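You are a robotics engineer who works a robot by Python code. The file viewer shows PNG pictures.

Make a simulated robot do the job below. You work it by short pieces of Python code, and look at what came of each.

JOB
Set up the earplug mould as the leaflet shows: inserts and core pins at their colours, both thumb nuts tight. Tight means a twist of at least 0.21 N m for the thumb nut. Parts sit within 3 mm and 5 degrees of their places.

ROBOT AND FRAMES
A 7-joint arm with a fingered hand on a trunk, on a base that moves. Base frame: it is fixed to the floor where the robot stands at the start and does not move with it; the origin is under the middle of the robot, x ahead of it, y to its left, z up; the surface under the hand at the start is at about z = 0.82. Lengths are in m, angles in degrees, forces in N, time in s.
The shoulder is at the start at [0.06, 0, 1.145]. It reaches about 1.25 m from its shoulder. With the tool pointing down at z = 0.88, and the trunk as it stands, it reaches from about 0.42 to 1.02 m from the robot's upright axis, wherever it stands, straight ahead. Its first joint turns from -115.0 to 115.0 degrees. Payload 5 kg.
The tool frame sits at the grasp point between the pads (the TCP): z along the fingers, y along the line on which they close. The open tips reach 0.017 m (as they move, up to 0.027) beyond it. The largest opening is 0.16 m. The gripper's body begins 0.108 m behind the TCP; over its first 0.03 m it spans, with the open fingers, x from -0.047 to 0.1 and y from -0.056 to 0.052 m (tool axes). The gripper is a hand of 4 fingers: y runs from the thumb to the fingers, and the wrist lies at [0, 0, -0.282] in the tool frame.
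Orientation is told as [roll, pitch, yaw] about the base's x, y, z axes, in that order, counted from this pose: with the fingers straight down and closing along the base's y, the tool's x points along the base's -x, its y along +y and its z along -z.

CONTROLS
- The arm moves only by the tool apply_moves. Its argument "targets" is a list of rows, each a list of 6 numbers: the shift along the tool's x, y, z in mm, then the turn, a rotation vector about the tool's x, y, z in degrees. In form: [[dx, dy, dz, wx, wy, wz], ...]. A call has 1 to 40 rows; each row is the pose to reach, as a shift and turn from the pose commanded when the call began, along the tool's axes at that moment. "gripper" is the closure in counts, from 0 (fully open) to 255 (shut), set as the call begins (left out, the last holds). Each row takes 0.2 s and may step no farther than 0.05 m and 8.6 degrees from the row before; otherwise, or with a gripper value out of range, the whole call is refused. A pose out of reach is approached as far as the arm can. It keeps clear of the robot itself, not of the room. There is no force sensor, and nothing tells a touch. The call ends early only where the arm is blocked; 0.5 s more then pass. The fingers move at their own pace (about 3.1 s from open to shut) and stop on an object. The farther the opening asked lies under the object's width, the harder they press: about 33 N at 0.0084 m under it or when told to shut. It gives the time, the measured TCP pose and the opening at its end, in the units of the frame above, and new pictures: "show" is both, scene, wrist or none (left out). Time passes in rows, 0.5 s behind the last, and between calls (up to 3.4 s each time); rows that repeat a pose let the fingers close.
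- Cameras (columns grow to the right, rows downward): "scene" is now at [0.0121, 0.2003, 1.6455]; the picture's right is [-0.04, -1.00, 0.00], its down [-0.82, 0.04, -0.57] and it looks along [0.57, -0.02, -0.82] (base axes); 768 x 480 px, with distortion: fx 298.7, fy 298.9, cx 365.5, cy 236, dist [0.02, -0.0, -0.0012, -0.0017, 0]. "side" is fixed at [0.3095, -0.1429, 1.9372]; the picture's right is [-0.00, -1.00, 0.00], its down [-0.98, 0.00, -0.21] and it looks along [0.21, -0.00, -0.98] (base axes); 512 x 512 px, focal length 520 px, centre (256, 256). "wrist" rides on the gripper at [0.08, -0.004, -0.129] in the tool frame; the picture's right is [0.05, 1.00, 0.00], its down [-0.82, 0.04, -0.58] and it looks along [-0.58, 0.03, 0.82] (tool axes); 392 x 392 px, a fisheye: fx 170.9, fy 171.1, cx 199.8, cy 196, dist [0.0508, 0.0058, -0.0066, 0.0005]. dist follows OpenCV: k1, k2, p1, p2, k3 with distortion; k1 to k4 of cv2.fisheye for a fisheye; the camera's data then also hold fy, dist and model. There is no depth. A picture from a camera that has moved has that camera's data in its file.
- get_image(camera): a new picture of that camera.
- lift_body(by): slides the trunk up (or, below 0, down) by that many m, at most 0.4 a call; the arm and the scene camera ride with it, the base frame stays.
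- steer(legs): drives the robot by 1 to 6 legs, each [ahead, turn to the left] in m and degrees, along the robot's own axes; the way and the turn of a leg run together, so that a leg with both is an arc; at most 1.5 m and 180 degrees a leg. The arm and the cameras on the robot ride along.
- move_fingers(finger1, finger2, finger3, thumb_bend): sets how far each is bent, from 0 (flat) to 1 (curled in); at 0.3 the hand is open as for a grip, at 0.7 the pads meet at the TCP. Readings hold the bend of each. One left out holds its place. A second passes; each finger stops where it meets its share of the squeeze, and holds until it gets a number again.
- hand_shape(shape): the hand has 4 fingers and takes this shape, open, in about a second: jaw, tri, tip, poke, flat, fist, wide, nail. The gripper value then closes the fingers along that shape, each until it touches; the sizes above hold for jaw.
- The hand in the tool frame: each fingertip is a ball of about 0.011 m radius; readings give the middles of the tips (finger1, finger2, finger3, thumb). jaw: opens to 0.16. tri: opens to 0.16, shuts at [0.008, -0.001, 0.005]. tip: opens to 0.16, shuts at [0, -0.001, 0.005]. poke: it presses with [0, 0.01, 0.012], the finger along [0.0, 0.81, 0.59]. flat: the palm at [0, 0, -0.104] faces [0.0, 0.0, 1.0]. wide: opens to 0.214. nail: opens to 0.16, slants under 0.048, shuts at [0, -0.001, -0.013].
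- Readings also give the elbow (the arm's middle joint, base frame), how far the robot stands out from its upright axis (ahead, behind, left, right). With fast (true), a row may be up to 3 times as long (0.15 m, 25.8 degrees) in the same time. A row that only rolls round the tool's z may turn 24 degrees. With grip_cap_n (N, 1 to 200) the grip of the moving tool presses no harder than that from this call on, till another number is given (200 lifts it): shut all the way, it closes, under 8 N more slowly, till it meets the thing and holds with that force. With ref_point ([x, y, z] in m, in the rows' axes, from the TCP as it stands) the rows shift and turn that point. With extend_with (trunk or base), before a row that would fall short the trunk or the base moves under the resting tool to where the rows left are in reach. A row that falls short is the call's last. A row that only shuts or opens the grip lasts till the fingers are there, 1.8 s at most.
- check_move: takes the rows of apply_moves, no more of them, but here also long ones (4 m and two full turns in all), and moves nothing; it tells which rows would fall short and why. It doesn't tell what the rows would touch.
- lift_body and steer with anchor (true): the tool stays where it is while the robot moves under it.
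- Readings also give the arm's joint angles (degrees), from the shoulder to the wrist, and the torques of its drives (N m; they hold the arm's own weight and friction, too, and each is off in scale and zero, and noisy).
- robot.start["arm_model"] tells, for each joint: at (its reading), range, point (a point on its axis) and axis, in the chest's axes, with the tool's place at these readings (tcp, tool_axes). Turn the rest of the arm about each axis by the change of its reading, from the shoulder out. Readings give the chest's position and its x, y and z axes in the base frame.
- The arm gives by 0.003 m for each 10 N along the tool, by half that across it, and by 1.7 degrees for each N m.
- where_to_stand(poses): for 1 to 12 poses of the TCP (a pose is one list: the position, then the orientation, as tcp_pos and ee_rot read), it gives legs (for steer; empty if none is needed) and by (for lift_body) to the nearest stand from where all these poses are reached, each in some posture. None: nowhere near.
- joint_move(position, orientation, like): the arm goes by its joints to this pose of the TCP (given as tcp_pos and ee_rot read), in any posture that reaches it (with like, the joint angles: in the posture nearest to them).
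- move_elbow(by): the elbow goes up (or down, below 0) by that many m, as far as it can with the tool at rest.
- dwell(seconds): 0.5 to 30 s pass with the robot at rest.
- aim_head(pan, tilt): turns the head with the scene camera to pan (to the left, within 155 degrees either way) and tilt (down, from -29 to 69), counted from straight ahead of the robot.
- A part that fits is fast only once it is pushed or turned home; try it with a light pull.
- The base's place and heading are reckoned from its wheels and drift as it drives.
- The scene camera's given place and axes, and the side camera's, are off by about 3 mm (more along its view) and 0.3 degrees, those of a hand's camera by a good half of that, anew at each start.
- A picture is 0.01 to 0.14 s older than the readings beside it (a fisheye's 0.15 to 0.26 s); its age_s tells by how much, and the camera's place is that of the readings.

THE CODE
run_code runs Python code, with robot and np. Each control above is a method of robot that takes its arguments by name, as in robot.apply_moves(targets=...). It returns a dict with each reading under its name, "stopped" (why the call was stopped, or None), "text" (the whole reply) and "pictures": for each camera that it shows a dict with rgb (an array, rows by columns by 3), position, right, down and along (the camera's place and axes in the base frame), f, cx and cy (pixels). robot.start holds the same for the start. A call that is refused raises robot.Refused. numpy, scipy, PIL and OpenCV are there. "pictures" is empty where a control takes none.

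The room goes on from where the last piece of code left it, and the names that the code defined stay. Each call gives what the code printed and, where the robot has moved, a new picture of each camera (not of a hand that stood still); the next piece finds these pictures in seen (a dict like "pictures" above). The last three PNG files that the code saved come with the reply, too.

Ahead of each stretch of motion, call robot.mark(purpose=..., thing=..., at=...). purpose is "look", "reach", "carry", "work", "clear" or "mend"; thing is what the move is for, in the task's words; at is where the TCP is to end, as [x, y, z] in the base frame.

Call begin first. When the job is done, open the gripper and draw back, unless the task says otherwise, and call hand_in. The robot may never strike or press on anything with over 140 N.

Request:
begin()

```text
The code runs in /workdir/runs/start0.
time_s: 0.0
tcp_pos: [0.5182, 0.1492, 1.102]
ee_rot: [-0.1, 0.0, 0.0]
grip_width: 0.16
shape: jaw
bend: [0.3, 0.3, 0.3, 0.3]
fingertips: [[0.0301, 0.0902, 0.0068], [-0.0001, 0.0902, 0.0065], [-0.0301, 0.0895, 0.0079], [-0.0001, -0.0918, 0.0038]]
joint angles: [-8.2, 6.1, 10.4, 122.5, -1.5, 51.5, -70.5]
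joint torques: [0.01, -19.71, 1.14, -15.04, 0.13, 0.05, -0.2]
elbow: [0.1531, 0.0222, 1.6373]
trunk travel left (down, up): [-0.5, 0.49]
robot x, y, heading: [-0.0016, -0.0015, -0.0]
stands out: [0.583, 0.31, 0.35, 0.35]
chest position: [-0.0003, 0.0014, 1.1444]
chest axes: [[1.0, 0.0, 0.0], [0.0, 1.0, -0.0001], [0.0, 0.0001, 1.0]]
head pan, tilt: [-2.5, 55.0]
at 0 s; pictures: scene, wrist, side
```

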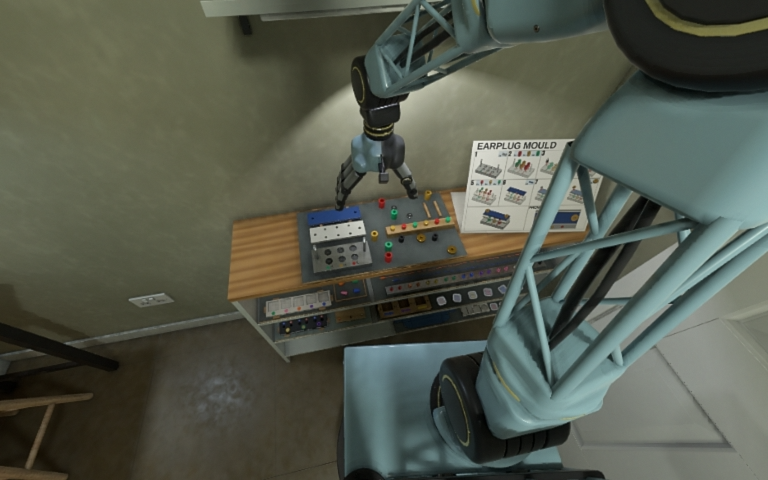

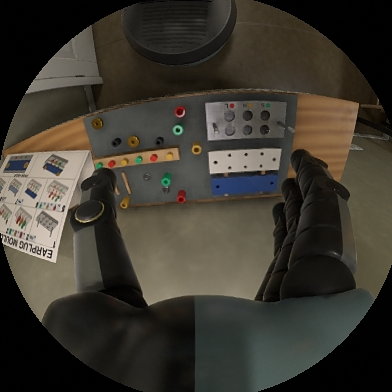

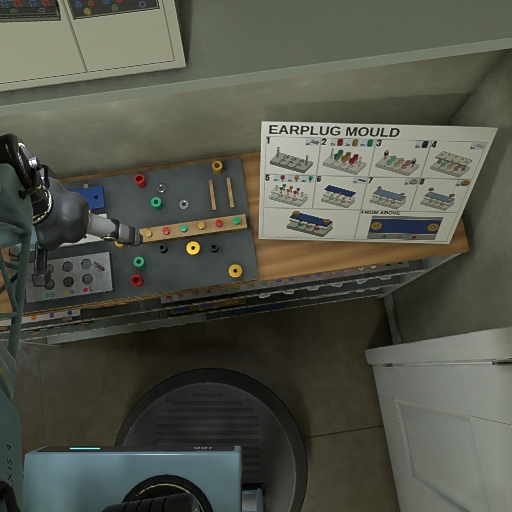

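```python
from PIL import Image
import cv2, os
print(os.getcwd())
S=robot.start
print(S.keys())
for k,v in S['pictures'].items():
    print(k,{kk:(vv if kk!='rgb' else vv.shape) for kk,vv in v.items()})
print(S['arm_model'])
def crop(img,x0,y0,x1,y1,s,name):
    im=Image.fromarray(img[y0:y1,x0:x1]).resize((int((x1-x0)*s),int((y1-y0)*s)),Image.LANCZOS); im.save(name)
crop(S['pictures']['side']['rgb'],250,110,505,255,6,'a.png')
crop(S['pictures']['side']['rgb'],0,140,270,320,5,'b.png')
crop(S['pictures']['scene']['rgb'],290,130,610,290,5,'c.png')
```

```text
/workdir/runs/start0
dict_keys(['stopped', 'text', 'time_s', 'tcp_pos', 'ee_rot', 'grip_width', 'shape', 'bend', 'fingertips', 'joint angles', 'joint torques', 'elbow', 'trunk travel left (down, up)', 'robot x, y, heading', 'stands out', 'chest position', 'chest axes', 'head pan, tilt', 'pictures', 'arm_model'])
scene {'position': array([0.0121, 0.2003, 1.6455]), 'right': array([-4.290e-02, -9.991e-01,  1.000e-04]), 'down': array([-0.8186,  0.0351, -0.5732]), 'along': array([ 0.5727, -0.0247, -0.8194]), 'f': 298.7, 'cx': 365.5, 'cy': 236.0, 'fy': 298.9, 'dist': array([ 0.02  , -0.    , -0.0012, -0.0017,  0.    ]), 'model': 'radial', 'age_s': 0.078, 'rgb': (480, 768, 3)}
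wrist {'position': array([0.439 , 0.1439, 1.2306]), 'right': array([-0.0505,  0.9988, -0.0012]), 'down': array([0.8147, 0.0418, 0.5785]), 'along': array([ 0.5777,  0.0282, -0.8157]), 'f': 170.9, 'cx': 199.8, 'cy': 196.0, 'fy': 171.1, 'dist': array([ 0.0508,  0.0058, -0.0066,  0.0005]), 'model': 'fisheye', 'age_s': 0.193, 'rgb': (392, 392, 3)}
side {'position': array([ 0.3095, -0.1429,  1.9372]), 'right': array([-0.0048, -1.    ,  0.    ]), 'down': array([-0.9774,  0.0047, -0.2112]), 'along': array([ 0.2112, -0.001 , -0.9774]), 'f': 520.2, 'cx': 256.0, 'cy': 256.0, 'age_s': 0.083, 'rgb': (512, 512, 3)}
{'at': [-8.21, 6.08, 10.38, 122.5, -1.49, 51.53, -70.54], 'range': [[-112.0, 112.0], [-18.0, 155.0], [-147.0, 147.0], [2.0, 147.0], [-164.0, 164.0], [-115.0, 115.0], [-172.0, 172.0]], 'point': [[0.0599, -0.0001, -0.0999], [0.0599, -0.0001, 0.0001], [0.0756, 0.0021, 0.149], [0.1529, 0.0211, 0.492], [0.2875, 0.0674, 0.4341], [0.5189, 0.149, 0.2392], [0.519, 0.1489, 0.1692]], 'axis': [[0.0, 0.0001, -1.0], [-0.1429, 0.9897, 0.0001], [0.1047, 0.015, 0.9944], [-0.3179, 0.9479, 0.0192], [0.7385, 0.2603, -0.622], [-0.3333, 0.9428, -0.0012], [0.0006, -0.0011, -1.0]], 'slides': [False, False, False, False, False, False, False], 'tcp': [0.5191, 0.1487, -0.0425], 'tool_axes': [[-1.0, -0.0001, -0.0006], [-0.0001, 1.0, -0.0011], [0.0006, -0.0011, -1.0]]}
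at 0 s; pictures: a.png, b.png, c.png
```

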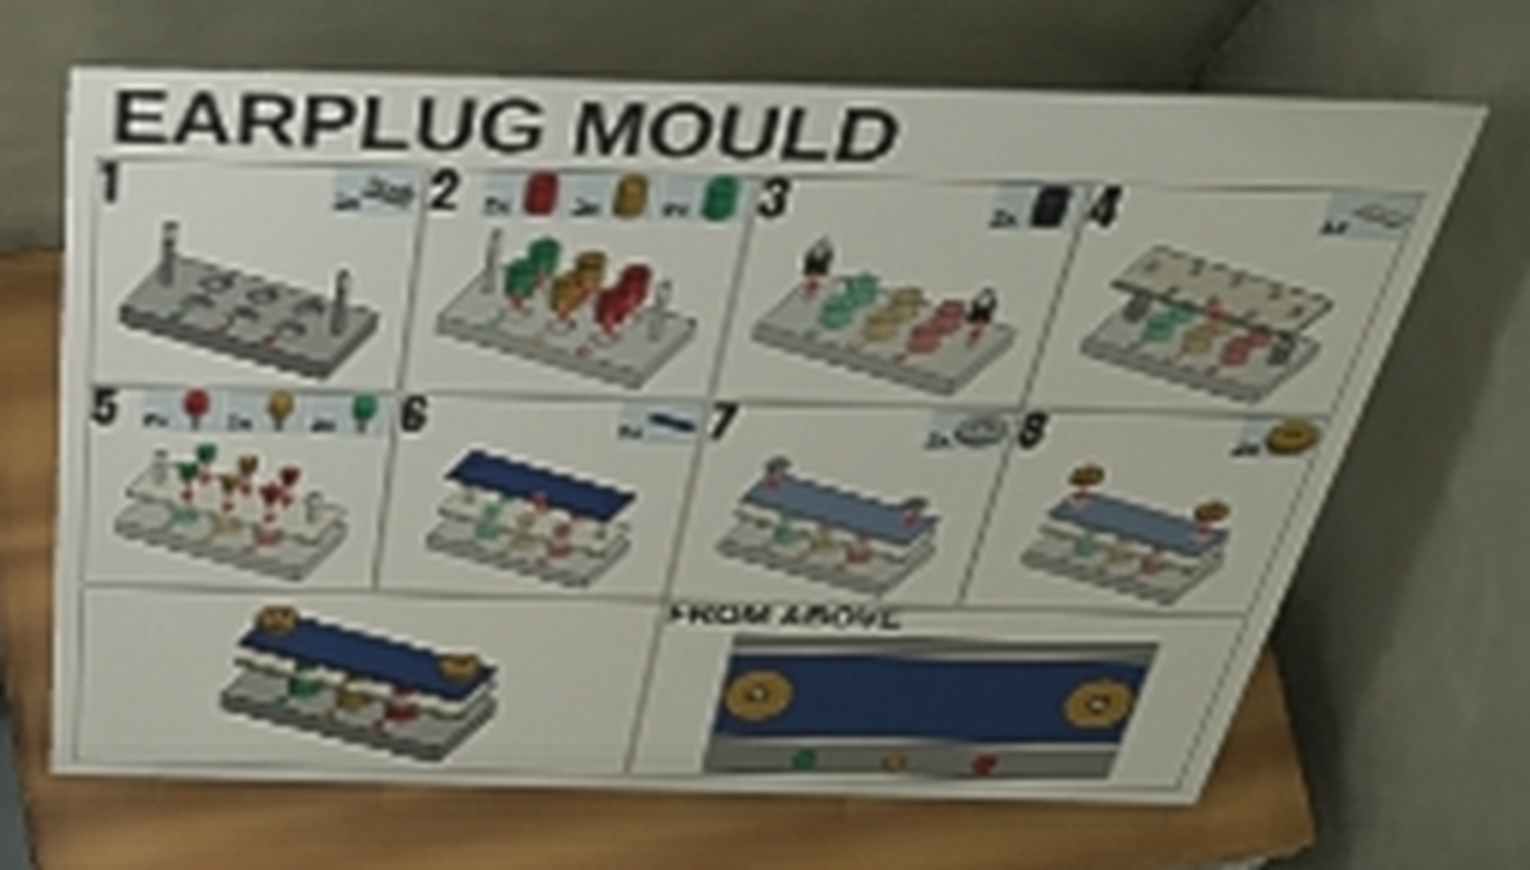

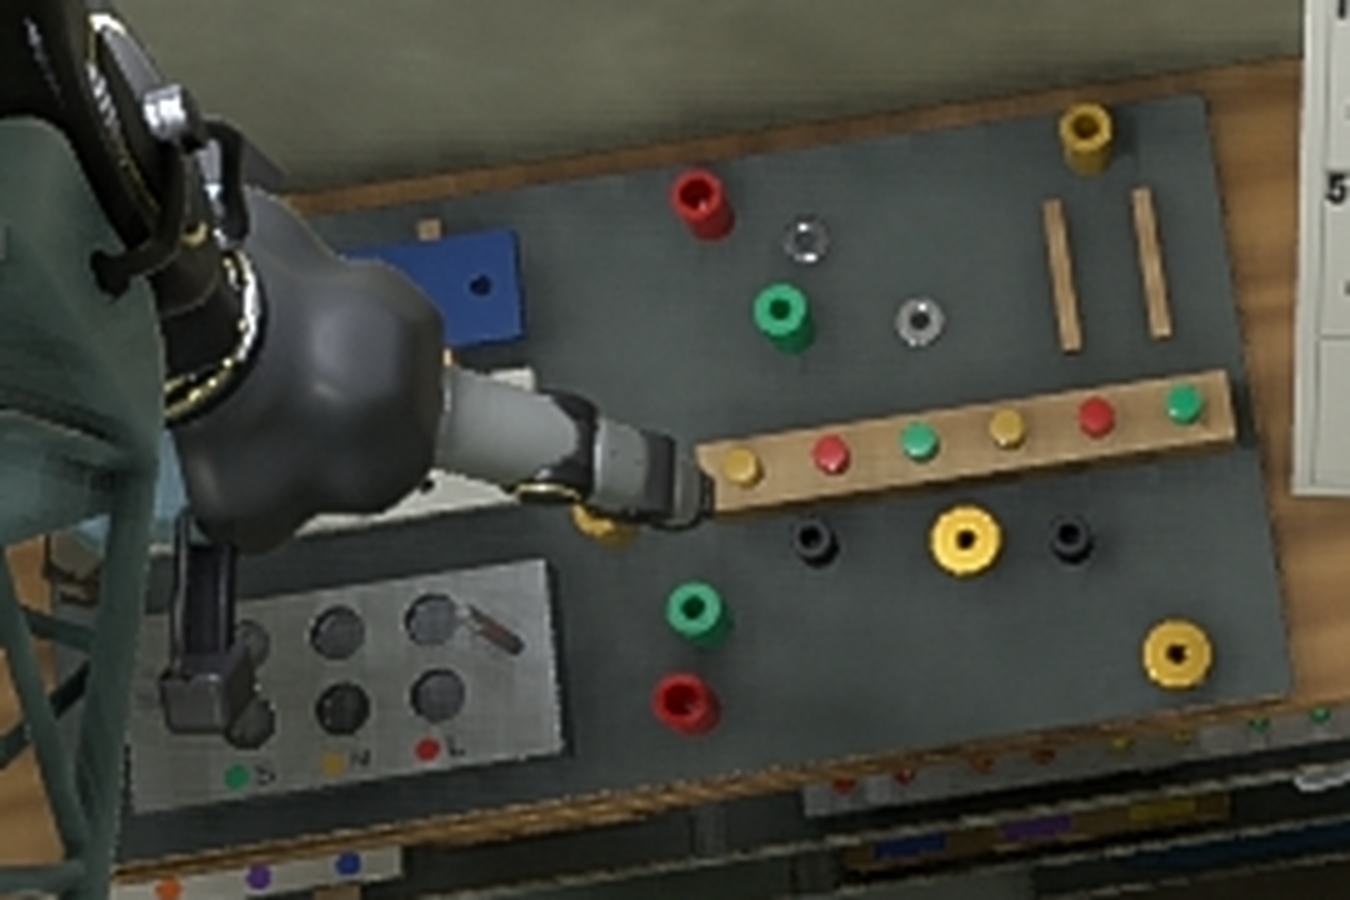

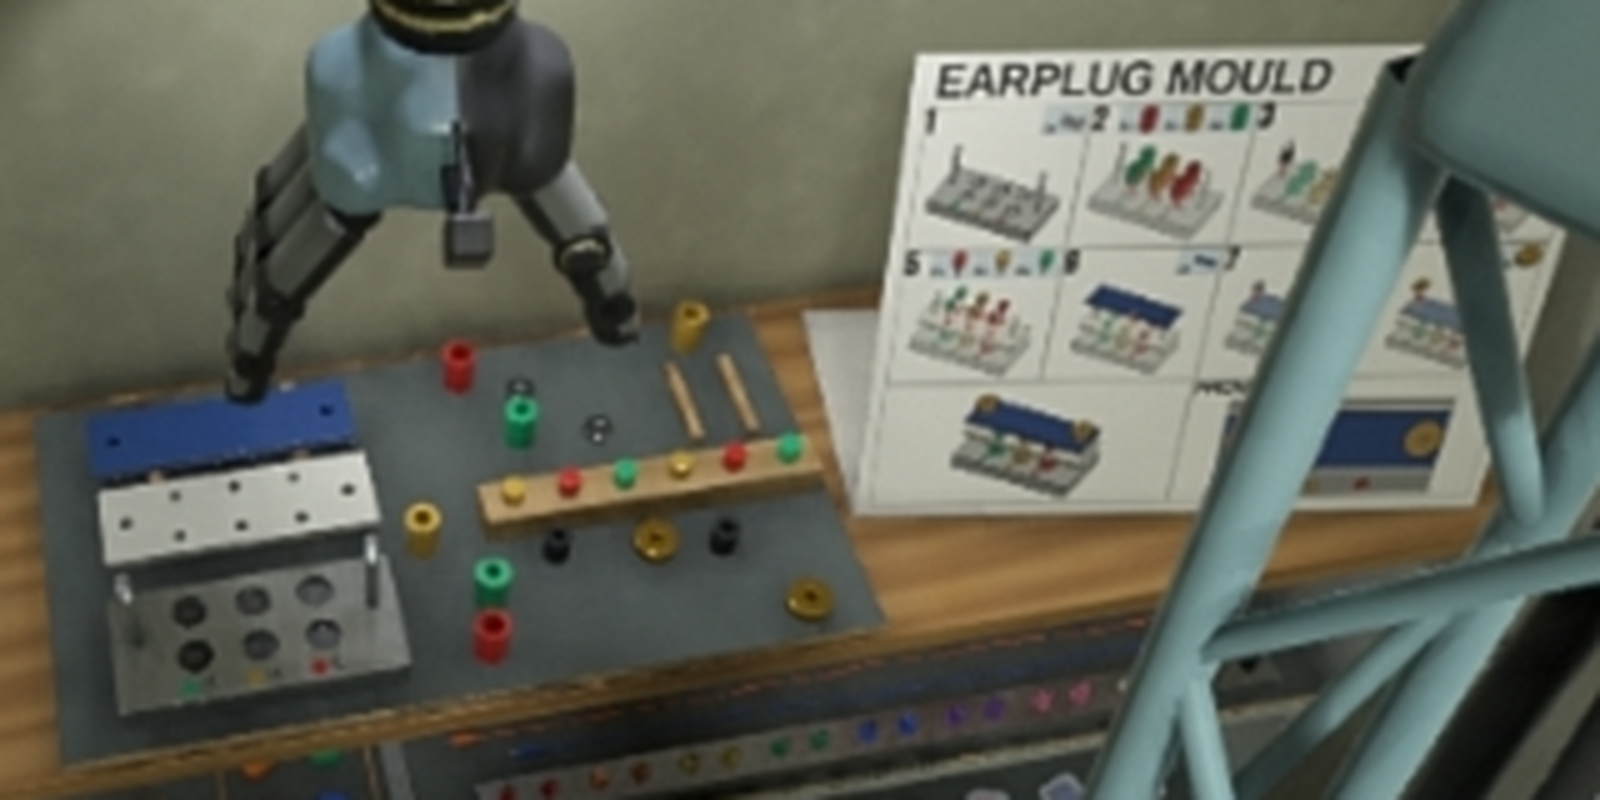

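```python
from scipy.spatial.transform import Rotation as Rot
from scipy.optimize import least_squares
np.set_printoptions(precision=4,suppress=True,linewidth=150)
def camR(c):
    R=np.array([c['right'],c['down'],c['along']],float)
    u,s,vt=np.linalg.svd(R); return u@vt
def proj(c,P):
    P=np.atleast_2d(np.array(P,float)); X=(P-c['position'])@camR(c).T
    fx=c['f']; fy=c.get('fy',fx)
    x=X[:,0]/X[:,2]; y=X[:,1]/X[:,2]
    m=c.get('model')
    if m=='fisheye':
        rr=np.hypot(X[:,0],X[:,1]); th=np.arctan2(rr,X[:,2]); k=c['dist']
        td=th*(1+k[0]*th**2+k[1]*th**4+k[2]*th**6+k[3]*th**8)
        x=X[:,0]/np.maximum(rr,1e-12)*td; y=X[:,1]/np.maximum(rr,1e-12)*td
    elif m=='radial':
        k1,k2,p1,p2,k3=c['dist']; r2=x*x+y*y; g=1+k1*r2+k2*r2**2+k3*r2**3
        x,y=x*g+2*p1*x*y+p2*(r2+2*x*x), y*g+p1*(r2+2*y*y)+2*p2*x*y
    return np.c_[fx*x+c['cx'],fy*y+c['cy']]
def ray(c,uv):
    uv=np.atleast_2d(np.array(uv,float)); fx=c['f']; fy=c.get('fy',fx)
    x=(uv[:,0]-c['cx'])/fx; y=(uv[:,1]-c['cy'])/fy
    m=c.get('model')
    if m=='fisheye':
        td=np.hypot(x,y); th=td.copy(); k=c['dist']
        for _ in range(30): th=td/(1+k[0]*th**2+k[1]*th**4+k[2]*th**6+k[3]*th**8)
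        s=np.sin(th)/np.maximum(td,1e-12); d=np.c_[x*s,y*s,np.cos(th)]
    else:
        if m=='radial':
            k1,k2,p1,p2,k3=c['dist']; x0,y0=x.copy(),y.copy()
            for _ in range(20):
                r2=x*x+y*y; g=1+k1*r2+k2*r2**2+k3*r2**3
                x,y=(x0-2*p1*x*y-p2*(r2+2*x*x))/g,(y0-p1*(r2+2*y*y)-2*p2*x*y)/g
        d=np.c_[x,y,np.ones_like(x)]
    d=d@camR(c); return d/np.linalg.norm(d,axis=1)[:,None]
def onz(c,uv,z):
    d=ray(c,uv); t=(z-c['position'][2])/d[:,2]; return np.squeeze(c['position']+d*t[:,None])
def tri(obs):
    A=np.zeros((3,3)); b=np.zeros(3)
    for c,uv in obs:
        d=ray(c,uv)[0]; M=np.eye(3)-np.outer(d,d); A+=M; b+=M@c['position']
    P=np.linalg.solve(A,b)
    return P,[np.round(proj(c,P)[0]-np.array(uv),2) for c,uv in obs]
from PIL import ImageDraw
def zoom(c,x0,y0,x1,y1,s,name,pts=None,step=10,gain=1.0):
    img=c['rgb']
    if gain!=1.0: img=(255*(img/255.)**(1/gain)).astype(np.uint8)
    im=Image.fromarray(img[y0:y1,x0:x1]).resize((int((x1-x0)*s),int((y1-y0)*s)),Image.BICUBIC)
    d=ImageDraw.Draw(im)
    for x in range((x0//step+1)*step,x1,step):
        X=(x-x0+.5)*s; d.line([X,0,X,8],fill=(255,255,0)); d.text((X+2,8),str(x),fill=(255,255,0))
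    for y in range((y0//step+1)*step,y1,step):
        Y=(y-y0+.5)*s; d.line([0,Y,8,Y],fill=(255,255,0)); d.text((10,Y-5),str(y),fill=(255,255,0))
    if pts is not None:
        for p in pts:
            X=(p[0]-x0+.5)*s;Y=(p[1]-y0+.5)*s
            d.line([X-4,Y,X+4,Y],fill=(255,0,255)); d.line([X,Y-4,X,Y+4],fill=(255,0,255))
    im.save(name)
P0=S['pictures']
zoom(P0['wrist'],80,85,310,215,7,'a.png')
zoom(P0['scene'],295,185,470,285,9,'b.png')
zoom(P0['side'],10,150,265,310,6,'c.png')
```

```text
at 0 s; pictures: a.png, b.png, c.png
```

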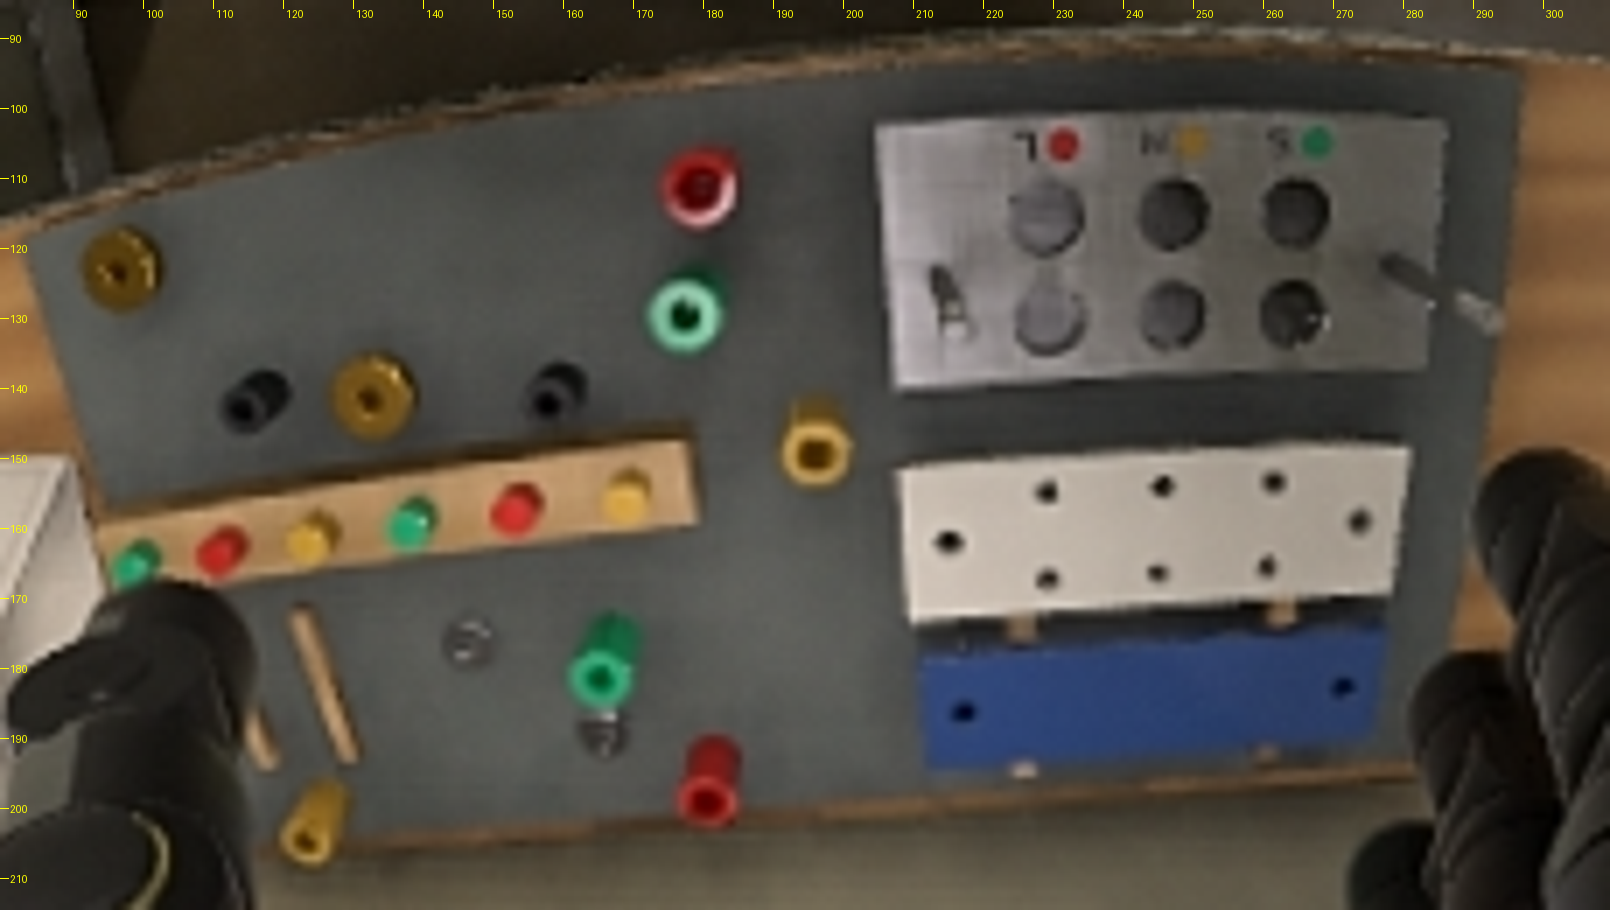

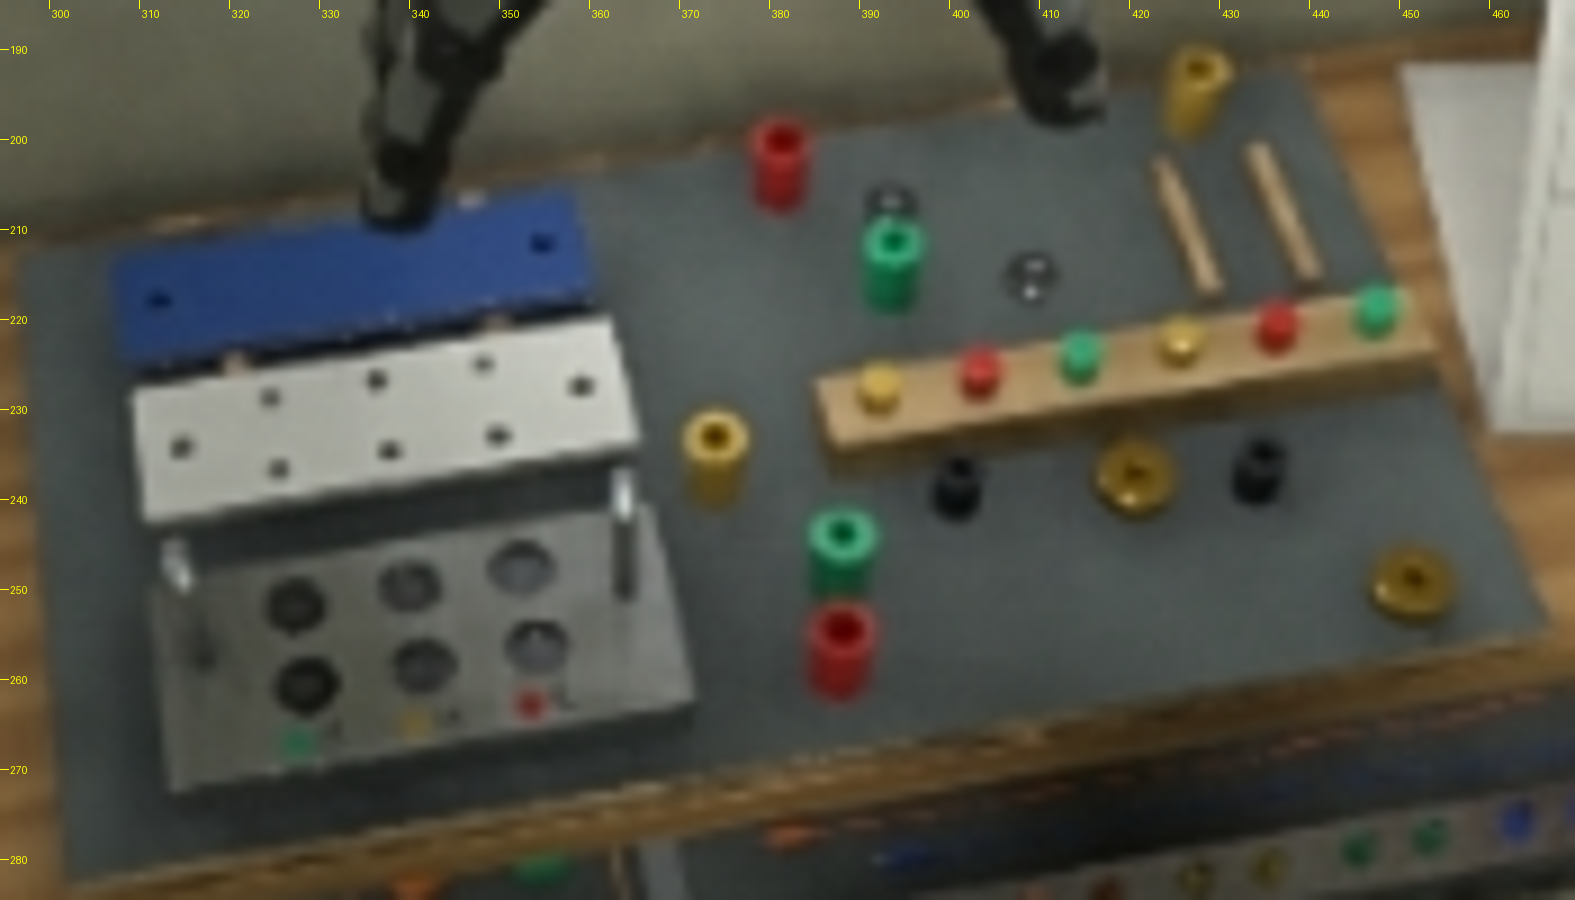

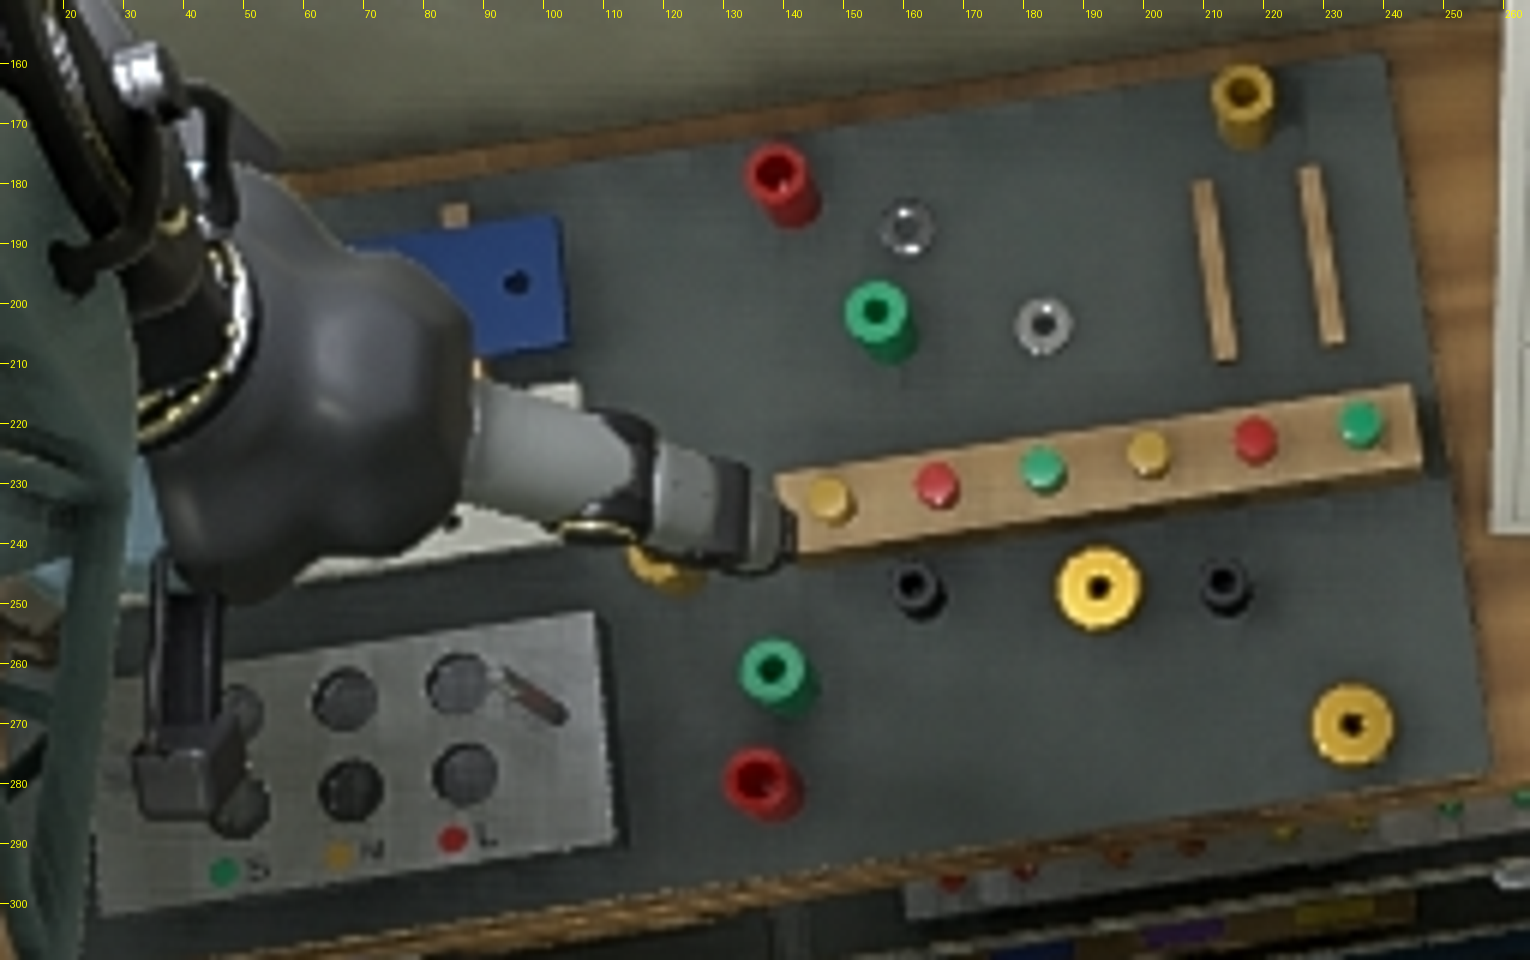

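```python
def zc(d,x0,y0,s): return {k:np.array([x0+v[0]/s-.5,y0+v[1]/s-.5]) for k,v in d.items()}
W=zc(dict(R1=(698,189),G1=(685,316),Y1=(816,454),G2=(601,678),R2=(707,802),Y2=(308,842),nA=(118,270),nB=(370,399),sp1=(548,402),sp2=(240,410),w1=(604,733),w2=(468,643),
 py1=(625,499),pr1=(515,512),pg1=(408,526),py2=(309,541),pr2=(217,555),pg2=(132,567),
 fL=(1046,216),fM=(1174,213),fS=(1296,212),bL=(1050,319),bM=(1173,316),bS=(1293,314),dR=(1063,145),dY=(1192,143),dG=(1317,143),
 hR=(949,541),hL=(1359,521),hfL=(1047,491),hfM=(1162,486),hfS=(1274,482),hbL=(1047,579),hbM=(1158,573),hbS=(1268,567),blR=(963,712),blL=(1343,686),sRb=(940,272),sRt=(960,335),sLb=(1390,265),sLt=(1495,322)),80,85,7)
C=zc(dict(R1=(843,630),G1=(843,533),Y1=(716,436),G2=(894,241),R2=(782,139),Y2=(1200,68),nA=(1414,578),nB=(1135,472),sp1=(960,468),sp2=(1264,453),w1=(891,205),w2=(1032,277),
 py1=(880,383),pr1=(981,368),pg1=(1081,352),py2=(1181,337),pr2=(1278,321),pg2=(1377,305),
 fL=(537,646),fM=(424,665),fS=(307,685),bL=(521,567),bM=(409,586),bS=(296,605),dR=(530,704),dY=(415,724),dG=(298,743),
 hR=(581,386),hL=(181,447),hfL=(498,435),hfM=(389,451),hfS=(279,469),hbL=(484,363),hbM=(377,380),hbS=(270,397),blR=(542,243),blL=(159,300),sRb=(625,595),sRt=(624,472),sLb=(204,662),sLt=(175,545)),295,185,9)
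D=zc(dict(R1=(756,778),G1=(772,669),G2=(876,310),R2=(776,172),Y2=(1242,92),nA=(1352,723),nB=(1098,587),sp1=(913,584),sp2=(1223,581),w1=(908,227),w2=(1044,324),
 py1=(828,497),pr1=(936,483),pg1=(1042,467),py2=(1148,452),pr2=(1255,438),pg2=(1360,423),
 fL=(465,774),fM=(351,790),fS=(238,806),bL=(458,683),bM=(345,699),dR=(453,839),dY=(339,855),dG=(224,872),blR=(516,282),sRb=(560,715),sRt=(495,672)),10,150,6)
def adj(c,p):
    c=dict(c); R=Rot.from_rotvec(p[3:6]).as_matrix(); c['position']=c['position']+p[:3]
    for k in ('right','down','along'): c[k]=R@c[k]
    return c
keys=list(W.keys()); cams=[P0['wrist'],P0['scene'],P0['side']]; OB=[W,C,D]
X0=np.array([tri([(c,o[k]) for c,o in zip(cams,OB) if k in o])[0] for k in keys])
def res(x):
    r=[]; X=x[18:].reshape(-1,3)
    for i,(c,o) in enumerate(zip(cams,OB)):
        p=x[6*i:6*i+6]; cc=adj(c,p); idx=[j for j,k in enumerate(keys) if k in o]
        r+=list(((proj(cc,X[idx])-np.array([o[keys[j]] for j in idx]))/0.3).ravel())
        sc=0.6 if i==0 else 1
        r+=list(p[:3]/(0.003*sc))+list(p[3:]/np.radians(0.3*sc))
    return np.array(r)
sol=least_squares(res,np.r_[np.zeros(18),X0.ravel()],loss='soft_l1')
print(sol.x[:18].reshape(3,6)*[1e3,1e3,1e3,57.3,57.3,57.3],np.std(sol.fun))
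M0=dict(zip(keys,sol.x[18:].reshape(-1,3)))
for k,a in zip(keys,X0): print(k,M0[k],a)
```

```text
[[ 0.0846  0.2447 -0.2805  0.0155 -0.0751  0.1262]
 [-0.0446 -0.544   2.8778 -0.0838 -0.0858 -0.5075]
 [-0.1906 -0.1384 -1.4518 -0.1107  0.218  -0.0641]] 0.28038392759588304
R1 [0.4882 0.1044 0.8661] [0.4903 0.1072 0.8607]
G1 [0.527  0.1006 0.8664] [0.5298 0.1035 0.8602]
Y1 [0.5707 0.1423 0.8666] [0.5751 0.1449 0.8547]
G2 [0.658  0.0689 0.8657] [0.6628 0.0718 0.8583]
R2 [0.71   0.1067 0.8668] [0.7173 0.1103 0.8567]
Y2 [ 0.7403 -0.0614  0.8659] [ 0.7437 -0.0587  0.8623]
nA [ 0.51   -0.1014  0.8474] [ 0.511  -0.0981  0.8478]
nB [ 0.5599 -0.0104  0.8483] [ 0.5617 -0.0076  0.846 ]
sp1 [0.5593 0.0543 0.8561] [0.5619 0.0571 0.8515]
sp2 [ 0.5598 -0.0558  0.8572] [ 0.5612 -0.0528  0.8562]
w1 [0.6986 0.0634 0.8393] [0.7043 0.0664 0.831 ]
w2 [0.661  0.0123 0.838 ] [0.6645 0.015  0.8328]
py1 [0.5866 0.0819 0.8728] [0.5903 0.0848 0.8661]
pr1 [0.5922 0.0445 0.8714] [0.5951 0.0472 0.8668]
pg1 [0.5975 0.0071 0.872 ] [0.5999 0.0099 0.8687]
py2 [ 0.6029 -0.0302  0.8719] [ 0.6049 -0.0274  0.8695]
pr2 [ 0.6083 -0.0676  0.8714] [ 0.61   -0.0645  0.87  ]
pg2 [ 0.6134 -0.1048  0.8714] [ 0.6148 -0.1015  0.8708]
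fL [0.4916 0.2084 0.8575] [0.4951 0.2132 0.8469]
fM [0.4861 0.2476 0.8579] [0.4897 0.2533 0.8461]
fS [0.4808 0.2872 0.8569] [0.4843 0.2938 0.8444]
bL [0.5242 0.2132 0.8572] [0.5288 0.2185 0.8448]
bM [0.5189 0.2526 0.8567] [0.5238 0.259  0.8429]
bS [0.5131 0.2921 0.8575] [0.5163 0.2981 0.844 ]
dR [0.4692 0.2114 0.8568] [0.472  0.216  0.8473]
dY [0.4638 0.2507 0.8566] [0.4667 0.256  0.846 ]
dG [0.4578 0.2897 0.858 ] [0.4606 0.2959 0.8468]
hR [0.6037 0.189  0.8552] [0.6136 0.1934 0.8346]
hL [0.5836 0.3346 0.855 ] [0.5908 0.3434 0.8373]
hfL [0.5829 0.2201 0.8556] [0.5911 0.2255 0.8365]
hfM [0.5779 0.2595 0.8552] [0.5857 0.2662 0.8364]
hfS [0.5727 0.2993 0.8545] [0.5796 0.3069 0.8367]
hbL [0.6152 0.2245 0.8563] [0.6273 0.2307 0.8327]
hbM [0.6106 0.2641 0.8548] [0.6215 0.2717 0.8326]
hbS [0.6036 0.3032 0.8569] [0.6129 0.3118 0.8367]
blR [0.6724 0.2014 0.8553] [0.6822 0.2074 0.8392]
blL [0.6493 0.3453 0.8584] [0.6613 0.3561 0.8367]
sRb [0.5129 0.1776 0.8539] [0.5165 0.1817 0.8441]
sRt [0.5138 0.1777 0.928 ] [0.5179 0.1819 0.9178]
sLb [0.4925 0.3229 0.8559] [0.4947 0.3293 0.8436]
sLt [0.4921 0.3226 0.9294] [0.4943 0.3292 0.9185]
at 0 s; pictures: none, as the robot has not moved
```

```python
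robot.mark(purpose="reach",thing="red insert",at=[0.488,0.104,0.865])
r=robot.hand_shape(shape='tip')
print(r['text'])
```

```text
time_s: 0.9
tcp_pos: [0.5182, 0.1493, 1.1021]
ee_rot: [-0.1, 0.0, 0.0]
grip_width: 0.16
shape: tip
bend: [0.06, 0.3, 0.06, 0.25]
fingertips: [[0.0301, 0.1178, -0.0084], [-0.0001, 0.0902, 0.0065], [-0.03, 0.1177, -0.0086], [0.0005, -0.0933, 0.0034]]
joint angles: [-8.2, 6.1, 10.4, 122.5, -1.5, 51.5, -70.6]
joint torques: [0.23, -19.56, 1.69, -14.84, 0.06, 0.2, -0.25]
elbow: [0.1531, 0.0222, 1.6373]
trunk travel left (down, up): [-0.5, 0.49]
robot x, y, heading: [-0.0016, -0.0015, -0.0]
stands out: [0.583, 0.31, 0.35, 0.35]
chest position: [-0.0003, 0.0014, 1.1444]
chest axes: [[1.0, 0.0, -0.0001], [0.0, 1.0, -0.0001], [0.0001, 0.0001, 1.0]]
head pan, tilt: [-2.5, 55.0]
at 1 s; pictures: scene, wrist, side
```

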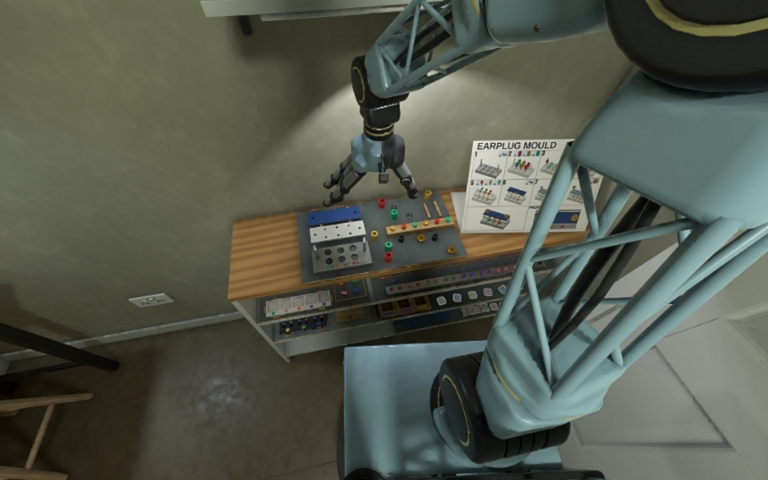

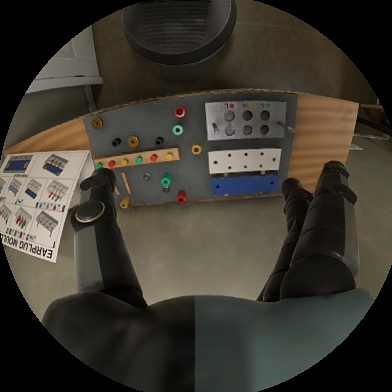

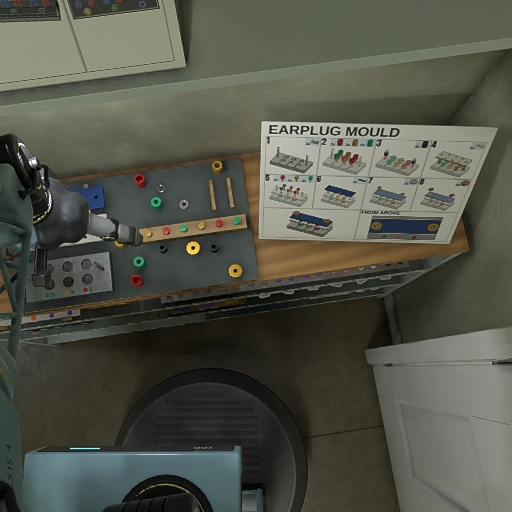

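```python
zoom(seen['scene'],315,110,435,220,10,'a.png',gain=1.5)
zoom(seen['wrist'],40,130,392,392,4,'b.png',gain=2,step=20)
print(seen['wrist']['position'],seen['scene']['position'])
c=seen['scene']
# finger side profile: intersect rays with plane x=const
def onplane(c,uv,n,p0):
    d=ray(c,uv); t=((np.array(p0)-c['position'])@n)/(d@n); return np.squeeze(c['position']+d*t[:,None])
def Rtool(rpy):
    return Rot.from_euler('xyz',rpy,degrees=True).as_matrix()@np.diag([-1.,1,-1])
T=np.array([0.5186,0.149,1.102])
print(proj(c,T+np.array(r['fingertips'])@Rtool([0,0,0]).T))
print(proj(seen['wrist'],T+np.array(r['fingertips'])@Rtool([0,0,0]).T))
```

```text
[0.439  0.1439 1.2306] [0.0121 0.2003 1.6454]
[[328.842  201.8309]
 [340.9667 196.2944]
 [329.5069 183.5298]
 [414.9442 193.2707]]
[[330.2986 169.8752]
 [290.0826 186.8495]
 [307.1235 218.9155]
 [105.0272 179.8837]]
at 1 s; pictures: a.png, b.png
```

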